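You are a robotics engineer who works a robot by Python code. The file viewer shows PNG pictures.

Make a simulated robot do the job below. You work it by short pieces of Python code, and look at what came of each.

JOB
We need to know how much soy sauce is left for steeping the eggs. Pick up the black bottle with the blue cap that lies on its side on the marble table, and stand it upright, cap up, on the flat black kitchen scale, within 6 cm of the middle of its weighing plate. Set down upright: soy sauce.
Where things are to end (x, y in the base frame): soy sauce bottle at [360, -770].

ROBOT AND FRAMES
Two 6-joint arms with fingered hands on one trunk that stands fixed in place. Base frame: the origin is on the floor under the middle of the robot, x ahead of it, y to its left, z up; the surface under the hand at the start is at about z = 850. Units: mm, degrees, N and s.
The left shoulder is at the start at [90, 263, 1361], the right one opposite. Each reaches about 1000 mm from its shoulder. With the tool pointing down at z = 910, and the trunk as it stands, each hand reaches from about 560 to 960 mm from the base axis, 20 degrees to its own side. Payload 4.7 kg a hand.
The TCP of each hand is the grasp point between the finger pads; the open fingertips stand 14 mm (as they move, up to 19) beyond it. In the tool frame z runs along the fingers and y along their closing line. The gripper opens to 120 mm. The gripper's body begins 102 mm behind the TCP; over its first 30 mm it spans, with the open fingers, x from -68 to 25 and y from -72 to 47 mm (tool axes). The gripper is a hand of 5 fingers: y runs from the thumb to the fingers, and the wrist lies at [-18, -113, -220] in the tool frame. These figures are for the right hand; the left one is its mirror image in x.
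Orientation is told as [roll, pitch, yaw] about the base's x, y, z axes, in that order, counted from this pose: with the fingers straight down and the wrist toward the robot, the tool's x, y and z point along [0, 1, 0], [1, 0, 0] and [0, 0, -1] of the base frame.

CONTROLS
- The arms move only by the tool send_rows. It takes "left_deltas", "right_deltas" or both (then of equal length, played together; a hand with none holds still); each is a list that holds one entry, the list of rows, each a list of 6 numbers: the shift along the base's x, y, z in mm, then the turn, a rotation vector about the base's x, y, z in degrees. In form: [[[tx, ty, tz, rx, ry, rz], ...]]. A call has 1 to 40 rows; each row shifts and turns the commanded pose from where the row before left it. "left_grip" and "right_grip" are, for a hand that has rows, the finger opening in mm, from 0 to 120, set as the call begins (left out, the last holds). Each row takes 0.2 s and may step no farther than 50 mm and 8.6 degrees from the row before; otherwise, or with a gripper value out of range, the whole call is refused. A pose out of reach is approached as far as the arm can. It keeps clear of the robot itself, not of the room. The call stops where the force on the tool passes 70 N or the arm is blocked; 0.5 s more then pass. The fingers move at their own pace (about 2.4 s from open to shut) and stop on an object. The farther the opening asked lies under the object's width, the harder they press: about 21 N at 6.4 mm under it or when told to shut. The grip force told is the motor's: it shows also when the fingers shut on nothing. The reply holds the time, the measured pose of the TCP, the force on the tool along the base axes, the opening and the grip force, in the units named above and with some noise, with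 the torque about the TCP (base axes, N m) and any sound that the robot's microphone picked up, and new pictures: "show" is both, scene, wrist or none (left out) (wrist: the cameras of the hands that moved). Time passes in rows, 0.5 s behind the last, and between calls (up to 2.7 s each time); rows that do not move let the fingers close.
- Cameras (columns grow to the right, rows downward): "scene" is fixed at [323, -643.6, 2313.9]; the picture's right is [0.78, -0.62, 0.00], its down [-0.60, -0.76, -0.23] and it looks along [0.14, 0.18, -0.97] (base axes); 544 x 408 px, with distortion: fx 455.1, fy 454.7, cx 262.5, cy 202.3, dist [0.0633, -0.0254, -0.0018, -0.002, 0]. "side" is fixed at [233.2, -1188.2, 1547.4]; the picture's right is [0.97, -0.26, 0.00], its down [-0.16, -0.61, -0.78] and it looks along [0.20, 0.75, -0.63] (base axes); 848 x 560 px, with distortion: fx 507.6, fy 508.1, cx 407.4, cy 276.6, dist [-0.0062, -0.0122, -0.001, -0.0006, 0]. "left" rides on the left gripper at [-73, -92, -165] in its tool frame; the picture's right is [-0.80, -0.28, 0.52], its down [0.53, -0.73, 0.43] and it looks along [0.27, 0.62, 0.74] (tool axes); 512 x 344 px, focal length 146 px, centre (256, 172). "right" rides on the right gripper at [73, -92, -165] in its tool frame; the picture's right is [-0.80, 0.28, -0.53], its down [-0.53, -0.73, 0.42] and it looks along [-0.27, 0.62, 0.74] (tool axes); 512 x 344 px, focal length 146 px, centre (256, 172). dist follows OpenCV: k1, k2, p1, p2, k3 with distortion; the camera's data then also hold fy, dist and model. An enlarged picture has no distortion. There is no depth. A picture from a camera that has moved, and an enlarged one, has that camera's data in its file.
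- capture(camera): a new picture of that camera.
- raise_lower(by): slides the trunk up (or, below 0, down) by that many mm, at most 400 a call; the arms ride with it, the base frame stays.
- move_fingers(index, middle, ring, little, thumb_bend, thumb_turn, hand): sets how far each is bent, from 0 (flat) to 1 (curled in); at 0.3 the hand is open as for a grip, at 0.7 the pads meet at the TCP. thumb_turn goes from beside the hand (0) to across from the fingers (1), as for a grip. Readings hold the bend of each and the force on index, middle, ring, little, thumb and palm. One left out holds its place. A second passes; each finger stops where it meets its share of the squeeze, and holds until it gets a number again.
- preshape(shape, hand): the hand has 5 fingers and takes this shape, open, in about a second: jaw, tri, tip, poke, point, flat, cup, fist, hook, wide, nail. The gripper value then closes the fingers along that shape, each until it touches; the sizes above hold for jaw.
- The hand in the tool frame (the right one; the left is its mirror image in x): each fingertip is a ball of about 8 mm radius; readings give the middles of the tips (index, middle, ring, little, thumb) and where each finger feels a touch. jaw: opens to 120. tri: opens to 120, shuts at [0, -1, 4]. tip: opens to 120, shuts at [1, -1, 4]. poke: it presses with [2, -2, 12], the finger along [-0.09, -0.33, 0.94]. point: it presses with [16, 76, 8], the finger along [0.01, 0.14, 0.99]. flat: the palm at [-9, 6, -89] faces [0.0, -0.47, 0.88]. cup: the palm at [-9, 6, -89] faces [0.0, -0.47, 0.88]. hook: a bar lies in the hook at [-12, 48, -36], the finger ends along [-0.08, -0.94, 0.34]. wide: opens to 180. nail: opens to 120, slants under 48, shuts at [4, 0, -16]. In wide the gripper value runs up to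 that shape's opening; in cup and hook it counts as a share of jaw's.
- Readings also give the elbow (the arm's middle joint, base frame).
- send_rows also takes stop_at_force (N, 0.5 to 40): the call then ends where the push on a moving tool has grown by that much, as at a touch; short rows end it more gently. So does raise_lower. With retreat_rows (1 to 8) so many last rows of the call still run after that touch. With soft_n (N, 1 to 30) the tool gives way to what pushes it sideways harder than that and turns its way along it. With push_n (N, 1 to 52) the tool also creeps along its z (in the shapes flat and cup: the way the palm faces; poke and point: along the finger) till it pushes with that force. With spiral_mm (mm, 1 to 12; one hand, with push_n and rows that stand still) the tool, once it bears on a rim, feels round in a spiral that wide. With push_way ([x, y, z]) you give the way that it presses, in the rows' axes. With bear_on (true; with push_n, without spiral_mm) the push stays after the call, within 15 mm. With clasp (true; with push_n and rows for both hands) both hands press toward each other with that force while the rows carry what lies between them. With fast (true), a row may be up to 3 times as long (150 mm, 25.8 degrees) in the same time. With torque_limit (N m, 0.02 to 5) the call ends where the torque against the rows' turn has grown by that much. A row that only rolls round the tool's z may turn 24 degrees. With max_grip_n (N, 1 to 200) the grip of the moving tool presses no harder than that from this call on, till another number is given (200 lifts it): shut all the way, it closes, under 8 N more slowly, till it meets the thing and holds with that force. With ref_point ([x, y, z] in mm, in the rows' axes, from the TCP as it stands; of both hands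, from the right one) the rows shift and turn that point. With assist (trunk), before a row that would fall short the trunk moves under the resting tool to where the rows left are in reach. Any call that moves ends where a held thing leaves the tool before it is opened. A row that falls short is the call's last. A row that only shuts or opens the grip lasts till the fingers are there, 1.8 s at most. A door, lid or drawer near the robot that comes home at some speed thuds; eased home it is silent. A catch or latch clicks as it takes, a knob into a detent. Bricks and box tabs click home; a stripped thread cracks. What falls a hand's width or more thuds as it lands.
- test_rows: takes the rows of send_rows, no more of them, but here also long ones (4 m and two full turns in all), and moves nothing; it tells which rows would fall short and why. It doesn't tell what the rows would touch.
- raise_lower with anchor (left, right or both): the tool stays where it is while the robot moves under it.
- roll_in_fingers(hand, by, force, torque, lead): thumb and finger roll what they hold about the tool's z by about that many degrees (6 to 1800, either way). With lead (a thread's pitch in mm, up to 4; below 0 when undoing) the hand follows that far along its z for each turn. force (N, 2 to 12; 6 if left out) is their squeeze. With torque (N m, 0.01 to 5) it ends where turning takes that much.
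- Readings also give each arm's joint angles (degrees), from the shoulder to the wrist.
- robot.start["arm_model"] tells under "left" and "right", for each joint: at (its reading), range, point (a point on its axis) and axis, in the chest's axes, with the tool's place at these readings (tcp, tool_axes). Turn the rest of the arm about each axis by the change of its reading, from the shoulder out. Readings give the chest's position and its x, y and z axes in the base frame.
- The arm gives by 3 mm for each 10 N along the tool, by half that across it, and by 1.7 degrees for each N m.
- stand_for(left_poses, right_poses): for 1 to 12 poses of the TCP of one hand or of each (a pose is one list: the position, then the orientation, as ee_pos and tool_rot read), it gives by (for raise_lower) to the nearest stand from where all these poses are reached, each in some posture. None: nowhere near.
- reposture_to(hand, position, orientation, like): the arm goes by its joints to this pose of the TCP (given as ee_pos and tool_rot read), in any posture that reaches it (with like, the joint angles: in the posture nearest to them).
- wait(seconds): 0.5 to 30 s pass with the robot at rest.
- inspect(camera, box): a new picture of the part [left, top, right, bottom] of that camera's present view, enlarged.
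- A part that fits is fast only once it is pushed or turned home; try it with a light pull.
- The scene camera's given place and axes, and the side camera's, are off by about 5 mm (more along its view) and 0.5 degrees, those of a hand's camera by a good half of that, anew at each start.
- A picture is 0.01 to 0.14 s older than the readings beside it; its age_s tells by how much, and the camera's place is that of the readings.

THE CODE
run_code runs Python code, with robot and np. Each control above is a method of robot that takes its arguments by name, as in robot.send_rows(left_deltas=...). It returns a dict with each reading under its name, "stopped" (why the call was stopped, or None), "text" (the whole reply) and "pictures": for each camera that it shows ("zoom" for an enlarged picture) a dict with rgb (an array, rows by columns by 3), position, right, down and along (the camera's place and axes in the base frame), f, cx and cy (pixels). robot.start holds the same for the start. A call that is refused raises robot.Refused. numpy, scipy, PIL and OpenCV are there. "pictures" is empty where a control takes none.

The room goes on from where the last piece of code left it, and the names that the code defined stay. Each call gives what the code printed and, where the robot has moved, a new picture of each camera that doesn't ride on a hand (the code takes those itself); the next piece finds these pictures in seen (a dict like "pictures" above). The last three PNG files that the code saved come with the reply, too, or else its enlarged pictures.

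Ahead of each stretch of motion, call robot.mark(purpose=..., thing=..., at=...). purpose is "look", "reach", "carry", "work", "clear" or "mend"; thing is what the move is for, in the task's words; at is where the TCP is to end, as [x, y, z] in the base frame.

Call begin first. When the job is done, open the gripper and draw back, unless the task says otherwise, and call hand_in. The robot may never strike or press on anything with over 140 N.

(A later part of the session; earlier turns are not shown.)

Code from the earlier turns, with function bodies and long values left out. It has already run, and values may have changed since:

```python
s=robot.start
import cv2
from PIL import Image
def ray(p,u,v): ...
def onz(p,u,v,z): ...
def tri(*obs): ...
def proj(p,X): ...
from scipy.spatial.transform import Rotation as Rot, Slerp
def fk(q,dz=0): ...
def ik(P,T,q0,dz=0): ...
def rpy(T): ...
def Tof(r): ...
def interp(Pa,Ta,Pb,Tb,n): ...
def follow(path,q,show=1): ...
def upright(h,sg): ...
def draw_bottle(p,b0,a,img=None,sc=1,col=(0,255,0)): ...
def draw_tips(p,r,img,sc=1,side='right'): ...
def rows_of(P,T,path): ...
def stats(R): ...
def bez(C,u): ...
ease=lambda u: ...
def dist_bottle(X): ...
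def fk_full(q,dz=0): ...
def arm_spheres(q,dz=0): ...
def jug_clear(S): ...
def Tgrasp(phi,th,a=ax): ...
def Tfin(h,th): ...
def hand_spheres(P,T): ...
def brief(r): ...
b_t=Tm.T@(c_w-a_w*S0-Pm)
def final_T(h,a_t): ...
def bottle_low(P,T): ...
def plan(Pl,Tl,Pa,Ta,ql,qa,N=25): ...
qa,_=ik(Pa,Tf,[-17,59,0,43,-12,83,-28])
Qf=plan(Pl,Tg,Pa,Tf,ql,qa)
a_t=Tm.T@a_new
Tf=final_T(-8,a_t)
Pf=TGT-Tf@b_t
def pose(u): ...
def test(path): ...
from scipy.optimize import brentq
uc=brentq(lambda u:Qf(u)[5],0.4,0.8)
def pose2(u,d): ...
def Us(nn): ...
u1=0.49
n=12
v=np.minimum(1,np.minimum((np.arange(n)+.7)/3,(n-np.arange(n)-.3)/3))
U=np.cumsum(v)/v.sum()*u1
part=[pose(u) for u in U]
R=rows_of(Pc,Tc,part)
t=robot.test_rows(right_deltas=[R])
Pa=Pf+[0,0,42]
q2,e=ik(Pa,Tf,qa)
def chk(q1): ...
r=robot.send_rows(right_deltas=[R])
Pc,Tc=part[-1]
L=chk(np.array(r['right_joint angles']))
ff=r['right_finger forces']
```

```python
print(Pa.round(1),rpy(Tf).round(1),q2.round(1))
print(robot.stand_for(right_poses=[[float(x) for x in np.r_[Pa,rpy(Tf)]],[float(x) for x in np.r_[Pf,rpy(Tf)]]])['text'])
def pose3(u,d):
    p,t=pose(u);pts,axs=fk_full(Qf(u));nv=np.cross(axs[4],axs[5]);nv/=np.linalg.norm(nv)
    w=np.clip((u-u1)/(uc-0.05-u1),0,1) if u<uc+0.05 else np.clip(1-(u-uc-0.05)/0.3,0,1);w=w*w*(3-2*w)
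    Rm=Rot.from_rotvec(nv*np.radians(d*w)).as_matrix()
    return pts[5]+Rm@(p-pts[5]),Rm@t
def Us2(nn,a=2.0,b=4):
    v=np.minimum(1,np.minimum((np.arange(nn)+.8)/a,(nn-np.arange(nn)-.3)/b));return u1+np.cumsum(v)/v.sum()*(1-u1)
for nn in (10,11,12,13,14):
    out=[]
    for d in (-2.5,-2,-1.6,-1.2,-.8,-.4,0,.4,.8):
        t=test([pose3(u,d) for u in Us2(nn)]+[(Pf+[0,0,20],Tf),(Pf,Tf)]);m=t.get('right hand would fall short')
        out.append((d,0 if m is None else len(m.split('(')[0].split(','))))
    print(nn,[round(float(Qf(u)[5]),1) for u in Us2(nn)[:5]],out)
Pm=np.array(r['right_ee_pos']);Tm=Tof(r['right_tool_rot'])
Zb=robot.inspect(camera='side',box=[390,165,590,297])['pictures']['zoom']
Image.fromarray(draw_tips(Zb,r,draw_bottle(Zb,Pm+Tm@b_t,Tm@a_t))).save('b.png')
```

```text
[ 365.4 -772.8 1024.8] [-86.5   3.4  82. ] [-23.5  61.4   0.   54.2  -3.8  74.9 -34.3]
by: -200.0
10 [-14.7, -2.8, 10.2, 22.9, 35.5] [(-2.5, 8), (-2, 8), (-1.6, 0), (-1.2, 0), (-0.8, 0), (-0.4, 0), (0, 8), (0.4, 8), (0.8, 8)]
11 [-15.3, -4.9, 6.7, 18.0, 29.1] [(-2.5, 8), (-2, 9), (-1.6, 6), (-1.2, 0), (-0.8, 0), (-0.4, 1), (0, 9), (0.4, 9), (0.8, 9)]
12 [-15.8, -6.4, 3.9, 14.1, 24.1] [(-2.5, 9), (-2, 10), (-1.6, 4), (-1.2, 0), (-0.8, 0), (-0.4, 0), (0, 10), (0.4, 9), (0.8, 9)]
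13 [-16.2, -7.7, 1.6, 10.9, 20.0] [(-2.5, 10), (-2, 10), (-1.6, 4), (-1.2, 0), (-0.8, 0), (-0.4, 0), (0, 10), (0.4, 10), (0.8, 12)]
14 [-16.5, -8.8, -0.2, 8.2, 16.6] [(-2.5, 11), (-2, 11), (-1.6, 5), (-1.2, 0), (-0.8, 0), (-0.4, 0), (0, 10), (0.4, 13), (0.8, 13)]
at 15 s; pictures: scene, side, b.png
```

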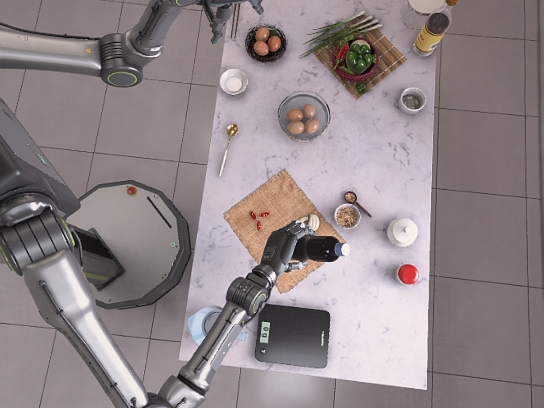

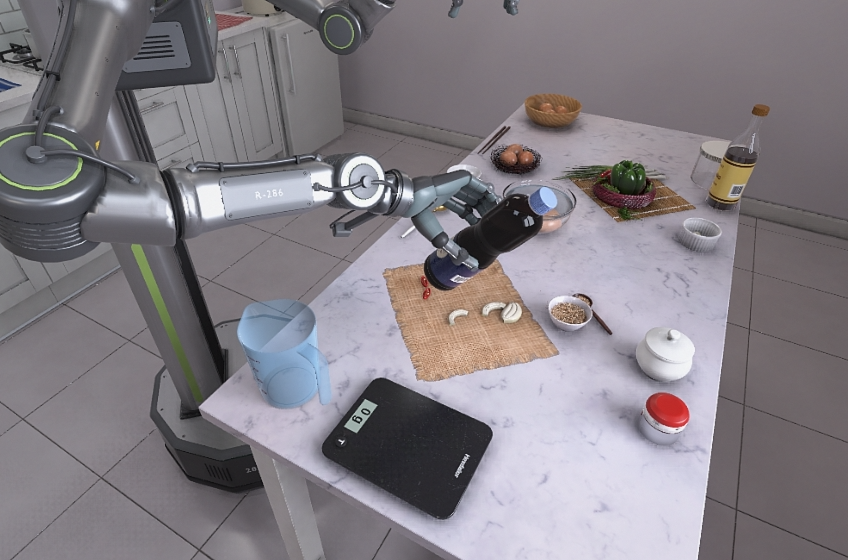

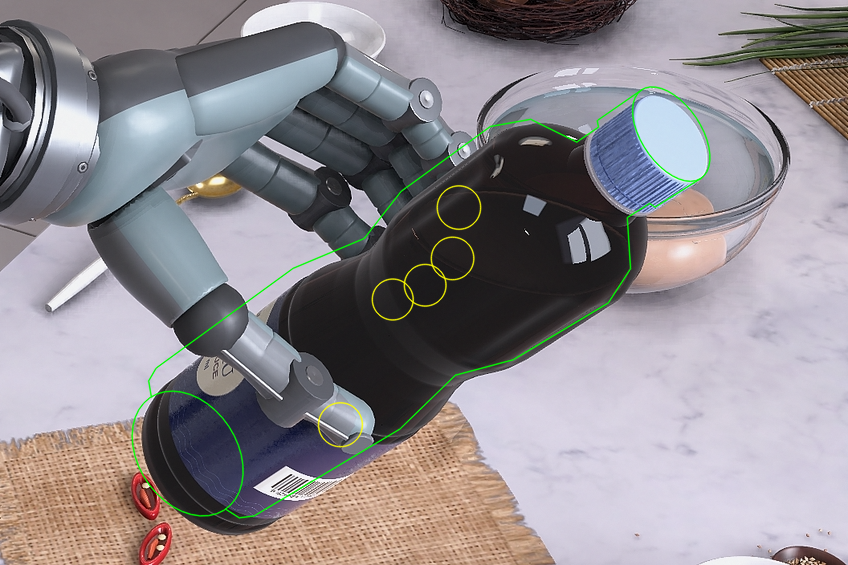

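```python
print(rpy(Tc).round(1),r['right_tool_rot'])
def sf(P,T): return robot.stand_for(right_poses=[[float(x) for x in np.r_[P,rpy(T)]]])['text']
for u in (0.49,0.6,0.66,0.7,0.75,0.8,0.85,0.9,0.95,1.0):
    p,t=pose(u);print(u,p.round(0),Qf(u).round(0),sf(p,t))
for up in (0,42,80,120): print(up,sf(Pf+[0,0,up],Tf))
for h in (-20,-14,0):
    T=final_T(h,a_t);print(h,sf(Pf,T))
```

```text
[-47.8  -5.6  52.9] [-47.6, -5.9, 52.9]
0.49 [ 513. -581. 1076.] [-21.  69.   0. 115.  45. -20. -36.] by: 0.0
0.6 [ 485. -632. 1081.] [-30.  74.   0. 109.  35.   1. -33.] by: 0.0
0.66 [ 469. -660. 1080.] [-33.  75.   0. 104.  29.  13. -32.] by: 0.0
0.7 [ 458. -679. 1079.] [-35.  74.   0. 100.  25.  20. -31.] by: 0.0
0.75 [ 442. -702. 1076.] [-35.  73.   0.  93.  20.  29. -30.] by: 0.0
0.8 [ 426. -723. 1070.] [-35.  71.   0.  87.  15.  39. -30.] by: 0.0
0.85 [ 409. -740. 1062.] [-33.  69.   0.  79.  10.  48. -30.] by: -100.0
0.9 [ 394. -754. 1050.] [-30.  66.   0.  71.   5.  57. -30.] by: -100.0
0.95 [ 379. -765. 1037.] [-27.  64.   0.  63.   0.  66. -32.] by: -100.0
1.0 [ 365. -773. 1023.] [-23.  61.   0.  53.  -4.  75. -33.] by: -200.0
0 by: -200.0
42 by: -200.0
80 by: -100.0
120 by: -100.0
-20 by: -200.0
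-14 by: -200.0
0 by: -200.0
at 15 s; pictures: scene, side
```

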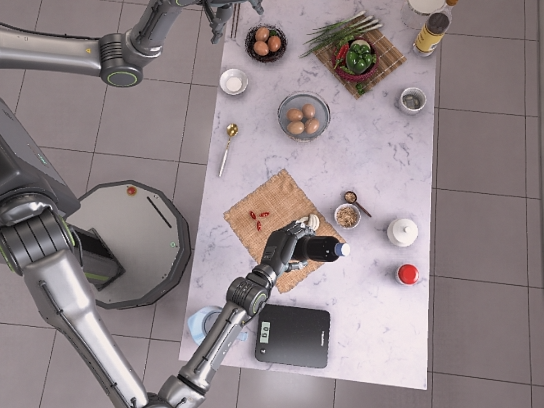

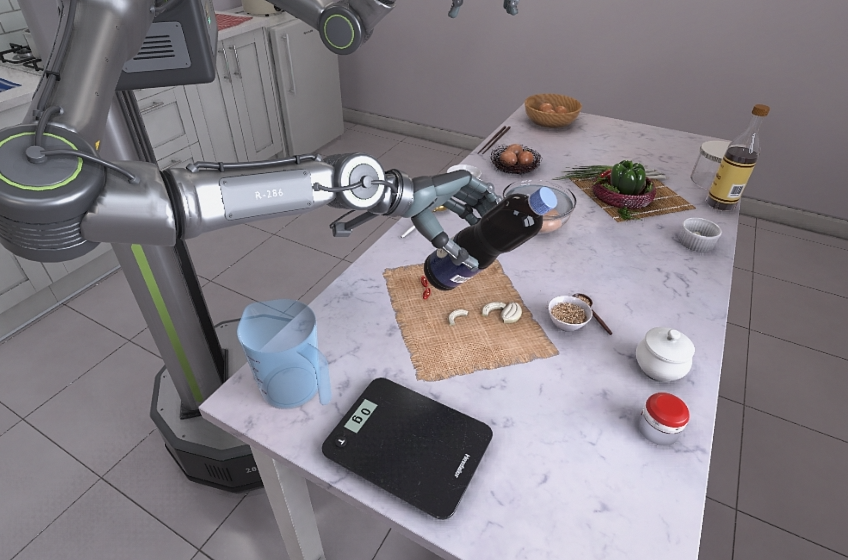

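```python
UA=[0.517,0.577,0.640,0.685,0.705]
print([round(float(Qf(u)[5]),1) for u in UA])
UB=[0.725,0.77,0.825,0.88,0.93,0.97,1.0]
out=[]
for d in np.arange(-2.2,0.41,0.2):
    t=test([pose3(u,d) for u in UA+UB]+[(Pf+[0,0,20],Tf),(Pf,Tf)]);m=t.get('right hand would fall short')
    out.append((round(float(d),1),0 if m is None else len(m.split('(')[0].split(','))))
print(out)
print(stats(rows_of(Pc,Tc,[pose3(u,-1) for u in UA])))
print([(round(jug_clear(hand_spheres(*pose3(u,-1)))),round(bottle_low(*pose3(u,-1)))) for u in UA+UB])
```

```text
[-14.7, -3.1, 8.9, 17.4, 21.1]
[(-2.2, 10), (-2.0, 10), (-1.8, 12), (-1.6, 1), (-1.4, 0), (-1.2, 0), (-1.0, 0), (-0.8, 0), (-0.6, 0), (-0.4, 0), (-0.2, 1), (0.0, 10), (0.2, 10), (0.4, 10)]
(5, array([13., 30., 34., 25., 11.]), array([2.7, 5.9, 6.1, 4.4, 2. ]))
[(105, 970), (82, 968), (65, 965), (57, 963), (52, 962), (46, 960), (43, 956), (57, 950), (68, 940), (55, 929), (48, 918), (46, 911)]
at 15 s; pictures: scene, side
```

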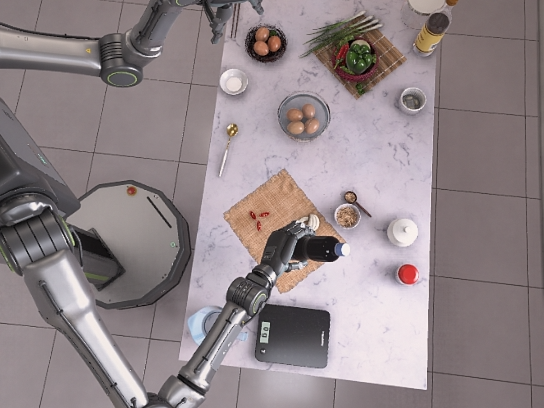

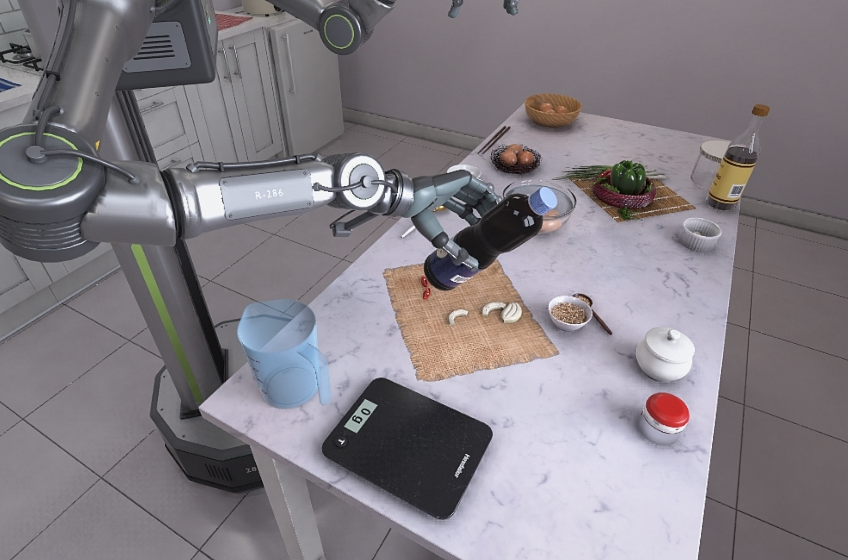

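```python
D=-0.9
A=[pose3(u,D) for u in UA]
Bp=[pose3(u,D) for u in (0.725,0.77,0.825,0.88,0.93,0.97)]+[(pose3(0.995,D)[0]+[0,0,-4],pose3(0.995,D)[1]),(Pf+[0,0,25],Tf),(Pf+[0,0,19],Tf)]
print(stats(rows_of(*A[-1],Bp)))
assert test(A+Bp).get('right hand would fall short') is None
r=robot.send_rows(right_deltas=[rows_of(Pc,Tc,A)]);brief(r);Pc,Tc=A[-1]
j=r['right_joint angles']
if r['stopped'] is None and j[5]>14 and 5<j[4]<45 and r['right_finger forces'][4]>14 and test(Bp).get('right hand would fall short') is None:
    r=robot.send_rows(right_deltas=[rows_of(Pc,Tc,Bp)],show='wrist');brief(r);Pc,Tc=Bp[-1]
    Pm=np.array(r['right_ee_pos']);Tm=Tof(r['right_tool_rot'])
    W=r['pictures']['right']
    Image.fromarray(draw_bottle(W,Pm+Tm@b_t,Tm@a_t,sc=2)).save('w.png')
    Zb=robot.inspect(camera='side',box=[270,270,570,468])['pictures']['zoom']
    Image.fromarray(draw_tips(Zb,r,draw_bottle(Zb,Pm+Tm@b_t,Tm@a_t))).save('b.png')
    Zc=robot.inspect(camera='scene',box=[225,295,345,385])['pictures']['zoom']
    Image.fromarray(draw_bottle(Zc,Pm+Tm@b_t,Tm@a_t,sc=2)).save('c.png')
else: print(r['text'])
```

```text
(9, array([11., 25., 29., 27., 23., 18., 14., 12.,  6.]), array([2. , 4.4, 5.4, 5.3, 4.5, 3.4, 2. , 0.4, 0. ]))
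t 16.5
stopped None
right_ee_pos [453.6, -679.8, 1075.8]
right_tool_rot [-66.4, -4.9, 64.9]
right_ft_force [-0.5, 0.2, -7.6]
right_wrist_torque [-0.02, -0.05, 0.01]
right_gripper_width 57.1
right_grasp_force 20.5
right_finger forces [9.9, 6.5, 2.2, 1.0, 18.7, 0.0]
right_fingertips [[7.9, 38.7, 5.0], [-13.0, 35.2, 5.1], [-32.5, 32.9, 0.6], [-50.5, 34.3, -14.5], [0.4, -41.3, 3.7]]
right_joint angles [-35.5, 74.0, 0.0, 99.9, 24.4, 21.3, -31.0]
right_elbow [-49.3, -668.4, 1353.6]
chest position [4.4, -6.2, 1443.4]
t 19.7
stopped None
right_ee_pos [363.1, -772.8, 1003.5]
right_tool_rot [-86.5, 3.1, 82.0]
right_ft_force [0.2, -0.1, -8.0]
right_wrist_torque [0.05, 0.01, 0.0]
right_gripper_width 56.7
right_grasp_force 21.0
right_finger forces [9.7, 7.4, 2.0, 0.9, 18.0, 0.0]
right_fingertips [[7.9, 38.7, 5.0], [-13.0, 35.2, 5.1], [-32.0, 32.5, -0.1], [-50.5, 34.3, -14.5], [0.4, -41.3, 3.7]]
right_joint angles [-21.6, 58.9, 0.0, 50.9, -6.3, 76.8, -35.1]
right_elbow [-26.5, -625.3, 1230.3]
chest position [4.1, -6.5, 1443.4]
at 20 s; pictures: scene, side, w.png, b.png, c.png
```

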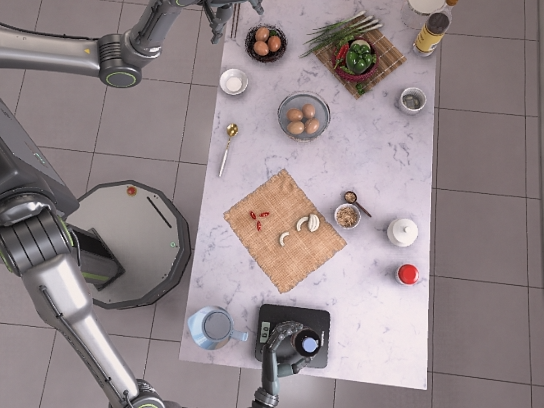

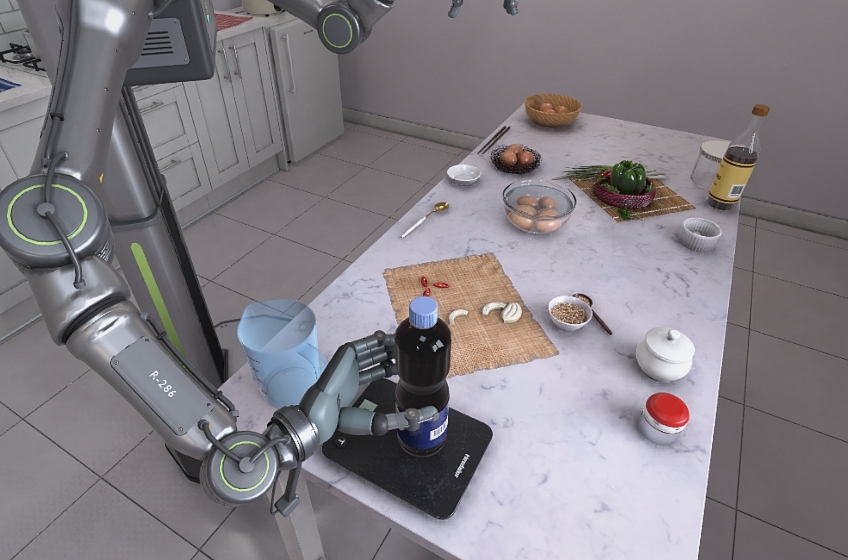

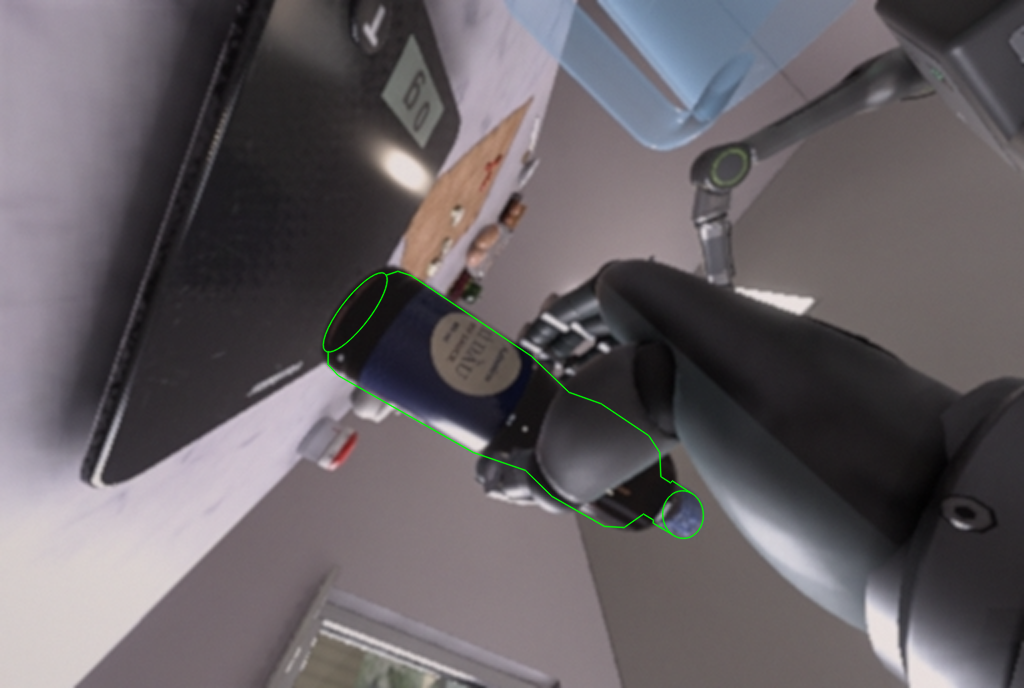

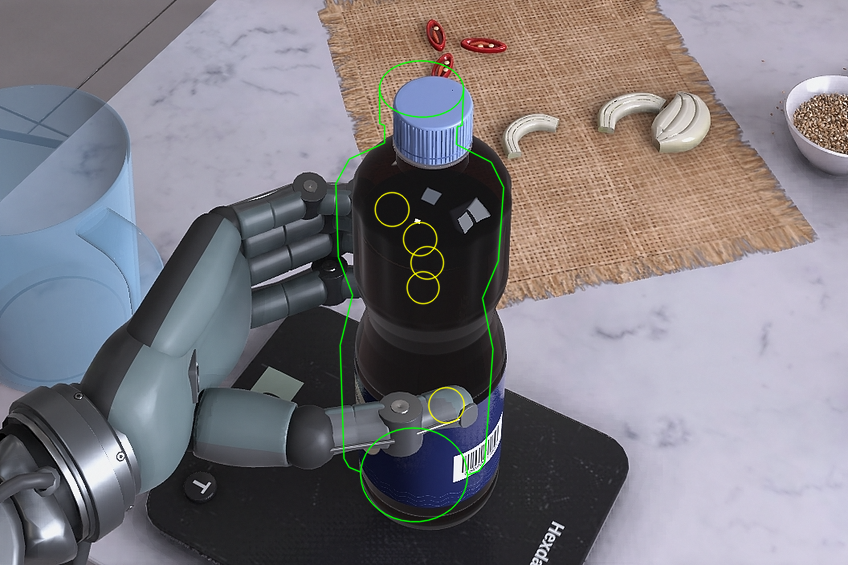

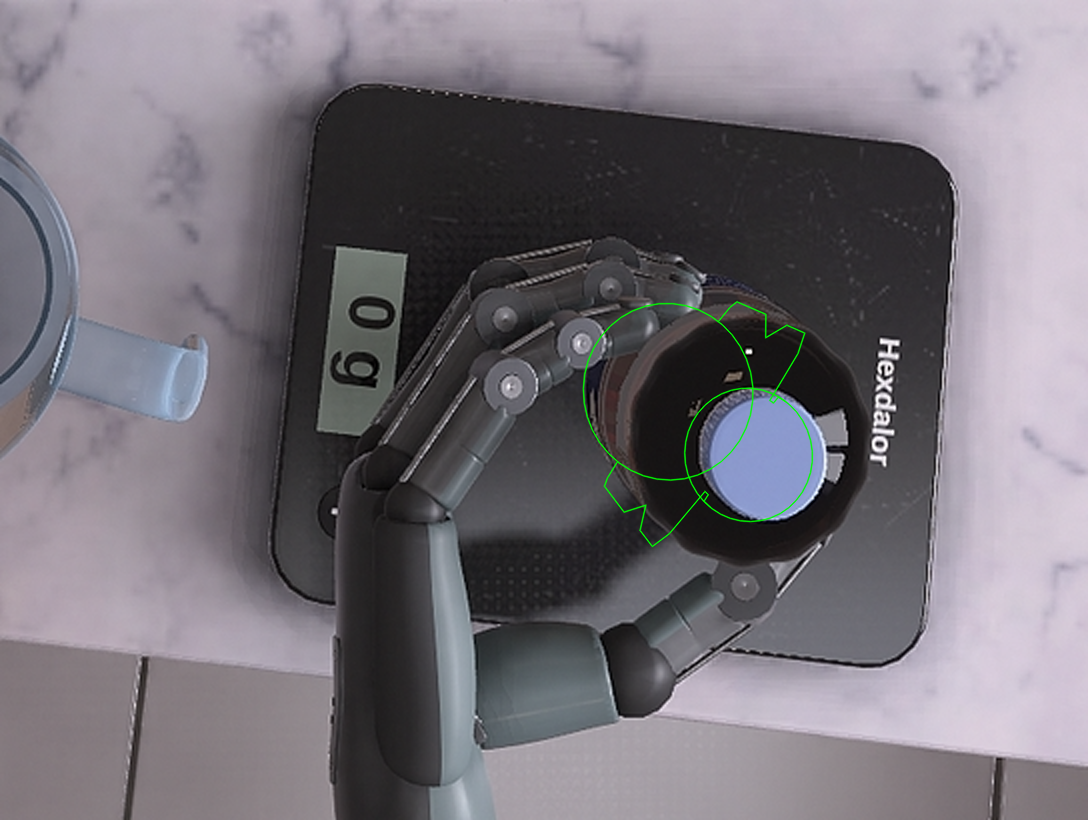

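```python
R=[[-0.3,0.5,-4,0,0.27,0]]*3+[[0,0,-2,0,0,0]]*4+[[0,0,-1.5,0,0,0]]*6
r=robot.send_rows(right_deltas=[R],stop_at_force=4,show='wrist');print(r['text'])
Zc=robot.inspect(camera='scene',box=[225,295,345,385])['pictures']['zoom']
Zb=robot.inspect(camera='side',box=[270,270,570,468])['pictures']['zoom']
Zw=robot.inspect(camera='right',box=[100,10,290,200])['pictures']['zoom']
```

```text
t: 22.4
left_ee_pos: [707.1, -59.7, 1303.5]
left_tool_rot: [0.1, 0.1, 0.1]
left_ft_force: [-0.2, 0.2, -0.2]
left_wrist_torque: [0.01, 0.03, 0.08]
left_gripper_width: 119.5
left_grasp_force: 0.0
left_shape: jaw
left_bend: [0.3, 0.3, 0.3, 0.3, 0.3, 0.97]
left_finger forces: [0.1, 0.0, 0.0, 0.1, 0.0, 0.1]
left_fingertips: [[-7.3, 67.6, 4.0], [13.3, 67.0, 5.2], [33.4, 69.2, -0.2], [51.2, 66.1, -21.2], [0.2, -68.8, 2.8]]
left_joint angles: [64.1, -17.6, 0.0, 89.1, -19.5, -114.1, 17.5]
left_elbow: [422.7, 68.4, 1264.6]
right_ee_pos: [362.2, -770.5, 980.9]
right_tool_rot: [-85.8, 3.2, 82.1]
right_ft_force: [0.4, 0.9, -4.6]
right_wrist_torque: [0.03, -0.04, 0.0]
right_gripper_width: 56.7
right_grasp_force: 20.6
right_shape: jaw
right_bend: [0.5, 0.52, 0.54, 0.55, 0.52, 1.0]
right_finger forces: [9.8, 8.2, 2.3, 1.2, 18.9, 0.0]
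right_fingertips: [[7.9, 38.7, 5.0], [-13.0, 35.2, 5.1], [-32.7, 33.1, 2.0], [-50.5, 34.3, -14.5], [0.4, -41.3, 3.4]]
right_touch: [[8.4, 33.4, 3.4], [-10.9, 30.3, 3.7], [-34.1, 26.9, -0.8], [-52.1, 27.4, -12.8], [-0.2, -34.9, 0.5]]
right_joint angles: [-19.2, 56.9, 0.0, 47.0, -9.3, 78.6, -35.1]
right_elbow: [-14.2, -622.7, 1220.2]
right joints allow a turn about the tool's z of: [30.0, -80.0]
trunk travel left (down, up): [-920.0, 20.0]
chest position: [3.9, -5.8, 1443.4]
chest axes: [[1.0, 0.0001, -0.0031], [0.0, 1.0, 0.0038], [0.0031, -0.0038, 1.0]]
stopped in row 11 (right hand): the force on the tool changed by as much as was asked; the commanded pose now lies on the row's line, as far along as the tool got
at 22 s; pictures: scene, side, 182_zoom.png, 183_zoom.png, 184_zoom.png
```

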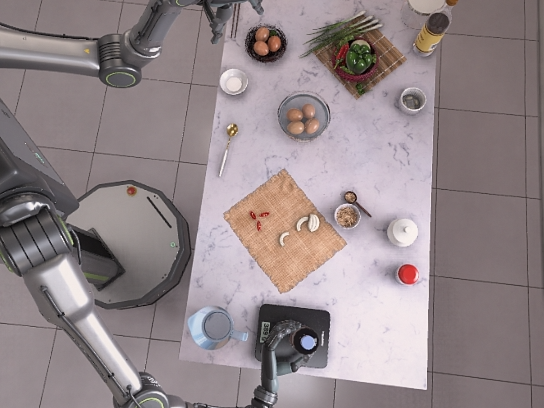

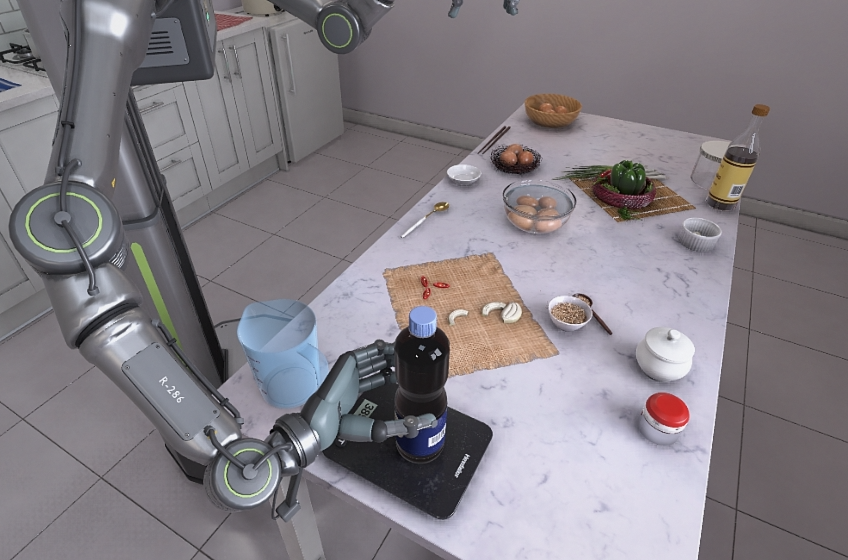

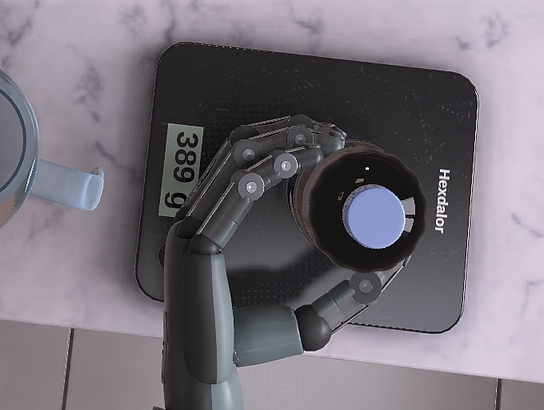

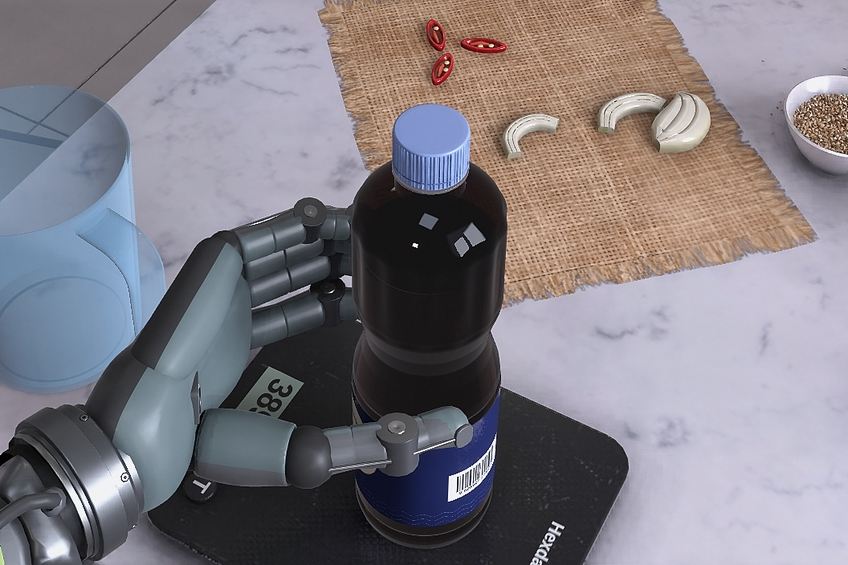

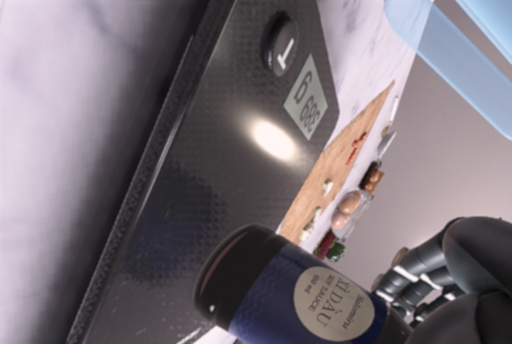

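```python
Pc=np.array(r['right_ee_pos']);Tc=Tof(r['right_tool_rot'])
bk=-Tc[:,2].copy();bk[2]=0;bk/=np.linalg.norm(bk)
Pe=Pc+bk*105+[0,-8,100]
n=8
ret=[(bez([Pc,Pc+bk*45+[0,0,25],Pc+bk*80+[0,-3,65],Pe],ease(k/n)),Tc) for k in range(1,n+1)]
R=[[0,0,-0.5,0,0,0],[0]*6,[0]*6,[0]*6]+rows_of(Pc,Tc,ret);print(stats(R))
CH=np.array(r['chest position']);q=np.array(r['right_joint angles'])
ok=True
for p,t in ret:
    q,e=ik(p,t,q);c=(jug_clear(hand_spheres(p,t)),jug_clear(arm_spheres(q)));print(p.round(0),q.round(0),np.round(c));ok&=min(c)>20
t=robot.test_rows(right_deltas=[R]);print(t['text'].split('\n')[0])
if ok and t.get('right hand would fall short') is None:
    robot.mark(purpose='clear',thing='soy sauce bottle',at=[float(v) for v in Pe.round(0)])
    r=robot.send_rows(right_deltas=[R],right_grip=110,show='wrist');print(r['text'])
    Zc=robot.inspect(camera='scene',box=[225,295,345,385])['pictures']['zoom']
    Zb=robot.inspect(camera='side',box=[270,280,570,478])['pictures']['zoom']
```

```text
(12, array([ 0.,  0.,  0.,  0.,  6., 17., 25., 29., 28., 23., 14.,  5.]), array([0., 0., 0., 0., 0., 0., 0., 0., 0., 0., 0., 0.]))
[ 357. -770.  984.] [-18.  57.   0.  45. -10.  80. -35.] [ 31. 100.]
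[ 343. -768.  993.] [-22.  58.   0.  49.  -8.  79. -35.] [ 21. 107.]
[ 324. -766. 1008.] [-26.  59.   0.  54.  -4.  77. -37.] [ 17. 121.]
[ 303. -764. 1027.] [-32.  62.   0.  58.   0.  76. -39.] [ 23. 130.]
[ 284. -763. 1048.] [-37.  64.   0.  62.   5.  76. -41.] [ 37. 143.]
[ 270. -763. 1065.] [-41.  66.   0.  65.   9.  76. -42.] [ 55. 155.]
[ 261. -763. 1077.] [-44.  68.   0.  67.  11.  76. -44.] [ 68. 165.]
[ 258. -764. 1081.] [-44.  68.   0.  67.  12.  76. -44.] [ 71. 168.]
every row is in reach
at 22 s; pictures: scene, side
```

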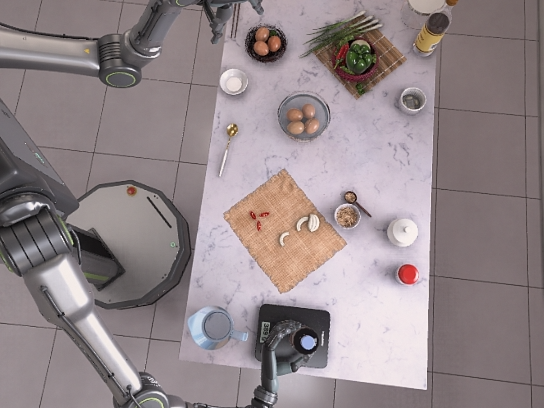

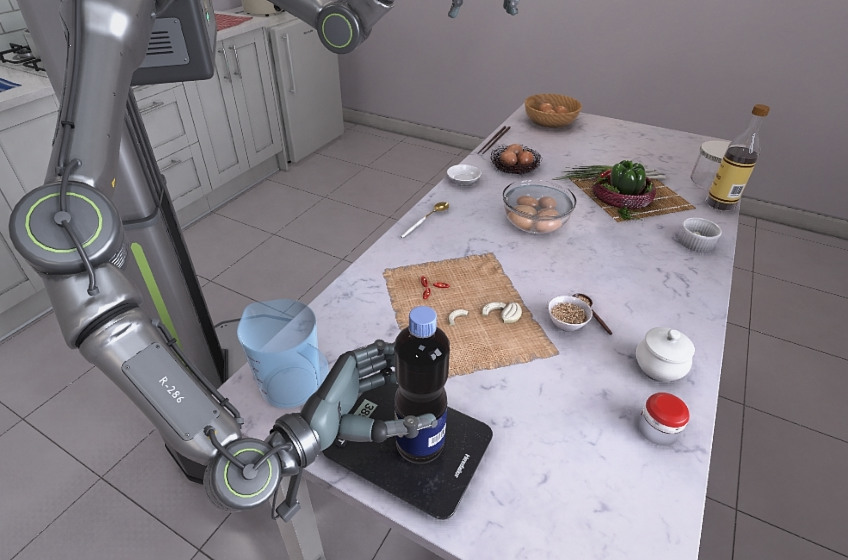

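```python
Pe=Pc+bk*105+[0,-8,110]
ret=[(bez([Pc,Pc+bk*18+[0,0,45],Pc+bk*60+[0,-2,85],Pe],ease(k/n)),Tc) for k in range(1,n+1)]
R=[[0,0,-0.5,0,0,0],[0]*6,[0]*6,[0]*6]+rows_of(Pc,Tc,ret);print(stats(R))
q=np.array(r['right_joint angles']);ok=True
for p,t in ret:
    q,e=ik(p,t,q);c=(jug_clear(hand_spheres(p,t)),jug_clear(arm_spheres(q)));print(p.round(0),q.round(0),np.round(c));ok&=min(c)>25
t=robot.test_rows(right_deltas=[R]);print(t['text'].split('\n')[0])
if ok and t.get('right hand would fall short') is None:
    robot.mark(purpose='clear',thing='soy sauce bottle',at=[float(v) for v in Pe.round(0)])
    r=robot.send_rows(right_deltas=[R],right_grip=110,show='wrist');print(r['text'])
    Zc=robot.inspect(camera='scene',box=[225,295,345,385])['pictures']['zoom']
    Zb=robot.inspect(camera='side',box=[270,280,570,478])['pictures']['zoom']
    Zw=robot.inspect(camera='right',box=[100,60,400,300])['pictures']['zoom']
```

```text
(12, array([ 0.,  0.,  0.,  0.,  6., 16., 25., 30., 30., 26., 17.,  6.]), array([0., 0., 0., 0., 0., 0., 0., 0., 0., 0., 0., 0.]))
[ 360. -770.  986.] [-18.  57.   0.  46. -10.  79. -35.] [ 33. 100.]
[ 353. -769. 1000.] [-22.  58.   0.  50.  -7.  77. -35.] [ 29. 106.]
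[ 340. -768. 1021.] [-26.  61.   0.  56.  -3.  75. -36.] [ 29. 118.]
[ 320. -766. 1043.] [-32.  64.   0.  61.   2.  74. -38.] [ 41. 134.]
[ 298. -765. 1064.] [-38.  66.   0.  65.   7.  74. -40.] [ 56. 147.]
[ 278. -764. 1079.] [-42.  68.   0.  67.  11.  75. -43.] [ 68. 160.]
[ 263. -764. 1088.] [-45.  69.   0.  68.  13.  76. -44.] [ 78. 170.]
[ 258. -764. 1091.] [-46.  70.   0.  69.  14.  76. -45.] [ 80. 173.]
every row is in reach
t: 27.2
left_ee_pos: [707.6, -58.1, 1302.7]
left_tool_rot: [0.1, 0.1, 0.1]
left_ft_force: [-0.9, -1.0, -1.8]
left_wrist_torque: [0.01, 0.03, 0.0]
left_gripper_width: 119.5
left_grasp_force: 0.0
left_shape: jaw
left_bend: [0.3, 0.3, 0.3, 0.3, 0.3, 0.97]
left_finger forces: [0.0, 0.0, 0.0, 0.0, 0.0, 0.0]
left_fingertips: [[-7.3, 67.6, 4.0], [13.3, 67.0, 5.2], [33.4, 69.2, -0.2], [51.2, 66.1, -21.2], [0.2, -68.8, 2.8]]
left_joint angles: [64.2, -17.6, 0.0, 88.9, -19.4, -114.0, 17.6]
left_elbow: [422.7, 68.4, 1264.6]
right_ee_pos: [258.2, -760.5, 1091.6]
right_tool_rot: [-85.7, 3.2, 82.1]
right_ft_force: [-0.2, -0.5, -0.7]
right_wrist_torque: [0.0, -0.01, 0.02]
right_gripper_width: 110.9
right_grasp_force: 0.0
right_shape: jaw
right_bend: [0.33, 0.33, 0.33, 0.34, 0.33, 0.98]
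right_finger forces: [0.0, 0.0, 0.1, 0.0, 0.0, 0.1]
right_fingertips: [[7.8, 63.4, 4.5], [-12.8, 63.9, 4.4], [-32.9, 63.5, 2.2], [-50.4, 62.7, -19.7], [0.0, -64.7, 4.1]]
right_joint angles: [-47.9, 70.6, 0.0, 70.4, 15.4, 75.8, -46.2]
right_elbow: [-116.3, -650.4, 1366.8]
right joints allow a turn about the tool's z of: [230.0, -40.0]
trunk travel left (down, up): [-920.0, 20.0]
chest position: [3.5, -5.1, 1443.4]
chest axes: [[1.0, 0.0, -0.0023], [0.0, 1.0, 0.0034], [0.0023, -0.0034, 1.0]]
at 27 s; pictures: scene, side, 190_zoom.png, 191_zoom.png, 192_zoom.png
```

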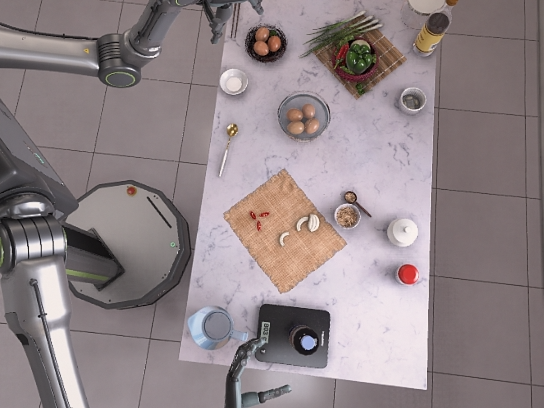

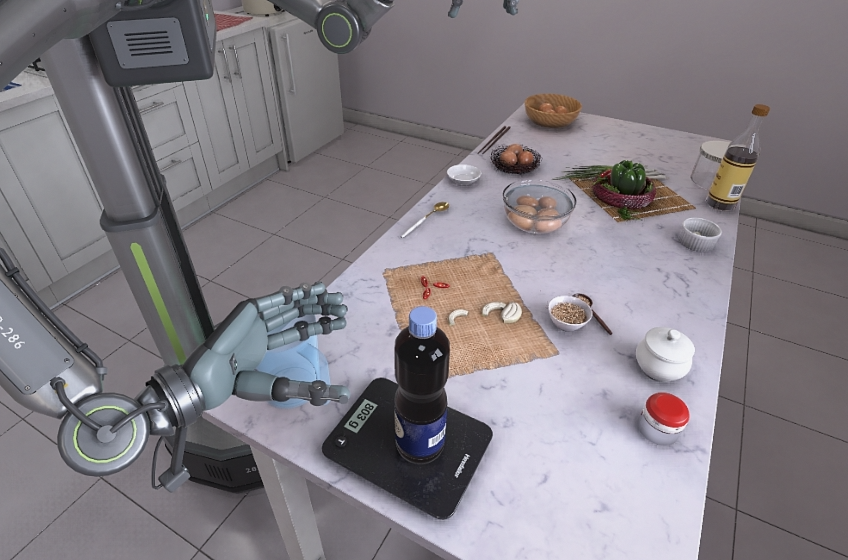

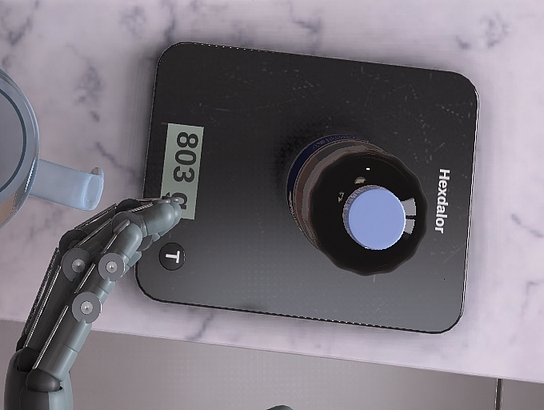

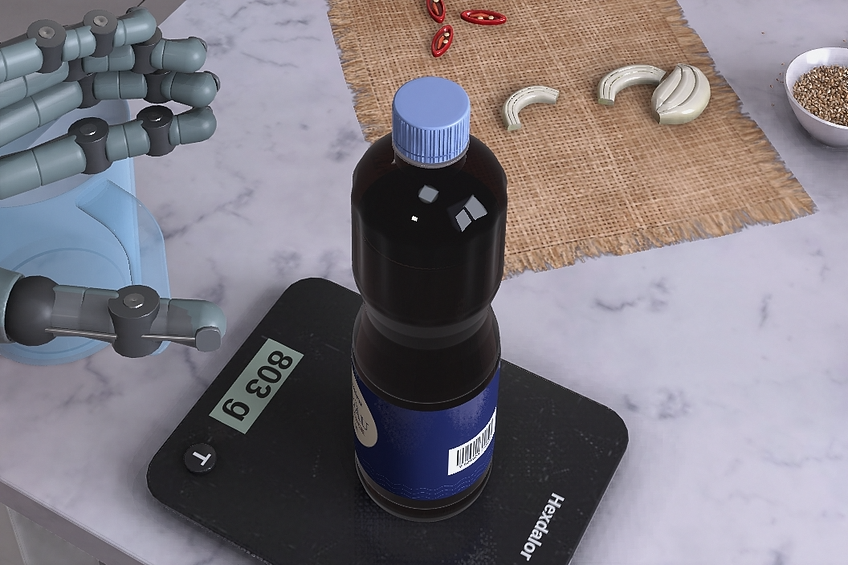

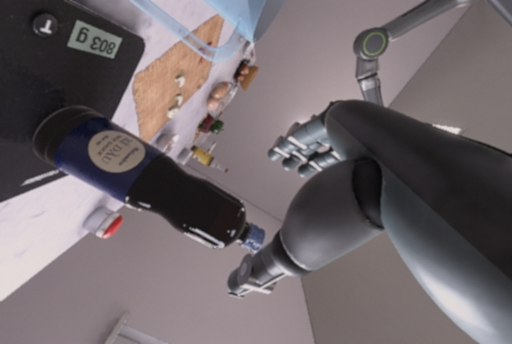

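```python
X,res=tri((Zc,376,217),(Zb,432,100));print('cap top',X,res,'off target',np.linalg.norm(X[:2]-[360,-770]).round(1))
a=s['pictures']['scene']['rgb'];b=robot.capture(camera='scene')['pictures']['scene']['rgb']
d=np.abs(cv2.GaussianBlur(a,(3,3),0).astype(int)-cv2.GaussianBlur(b,(3,3),0)).max(2)
Image.fromarray(np.hstack([a[:,170:450],b[:,170:450],np.dstack([np.clip(d*4,0,255).astype(np.uint8)]*3)[:,170:450]])).resize((1260,612),Image.LANCZOS).save('diff.png')
```

```text
cap top [ 363.7 -773.3 1138.7] [np.float64(0.2), np.float64(0.2)] off target 5.0
at 27 s; pictures: diff.png
```

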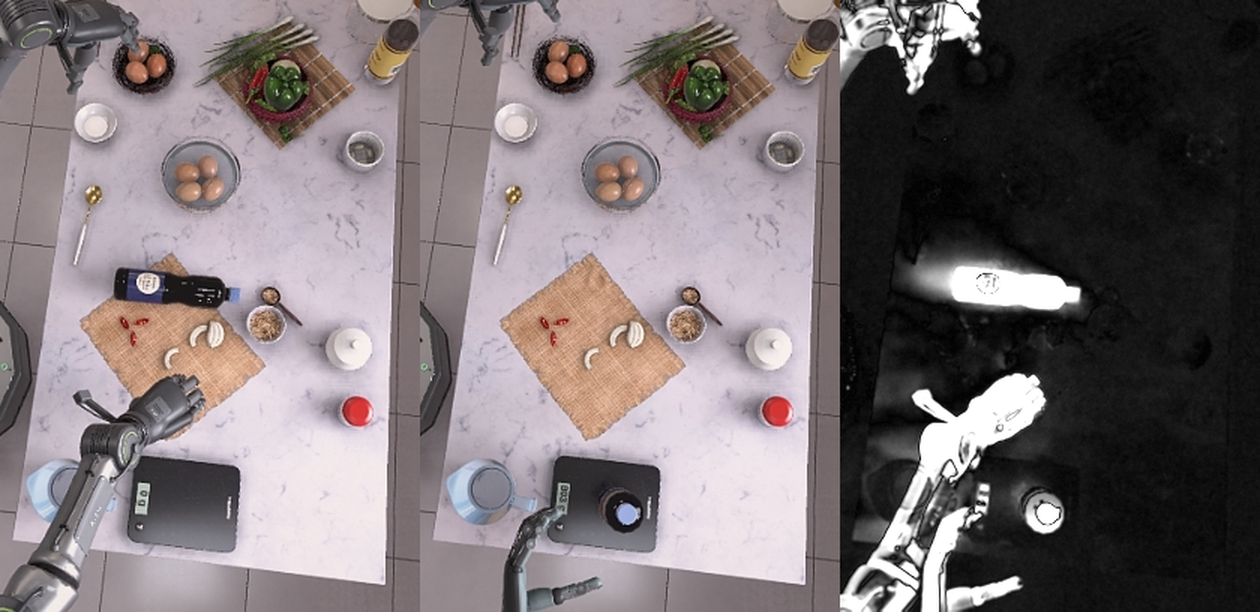

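Request:
hand_in()

```text
Handed in.
```

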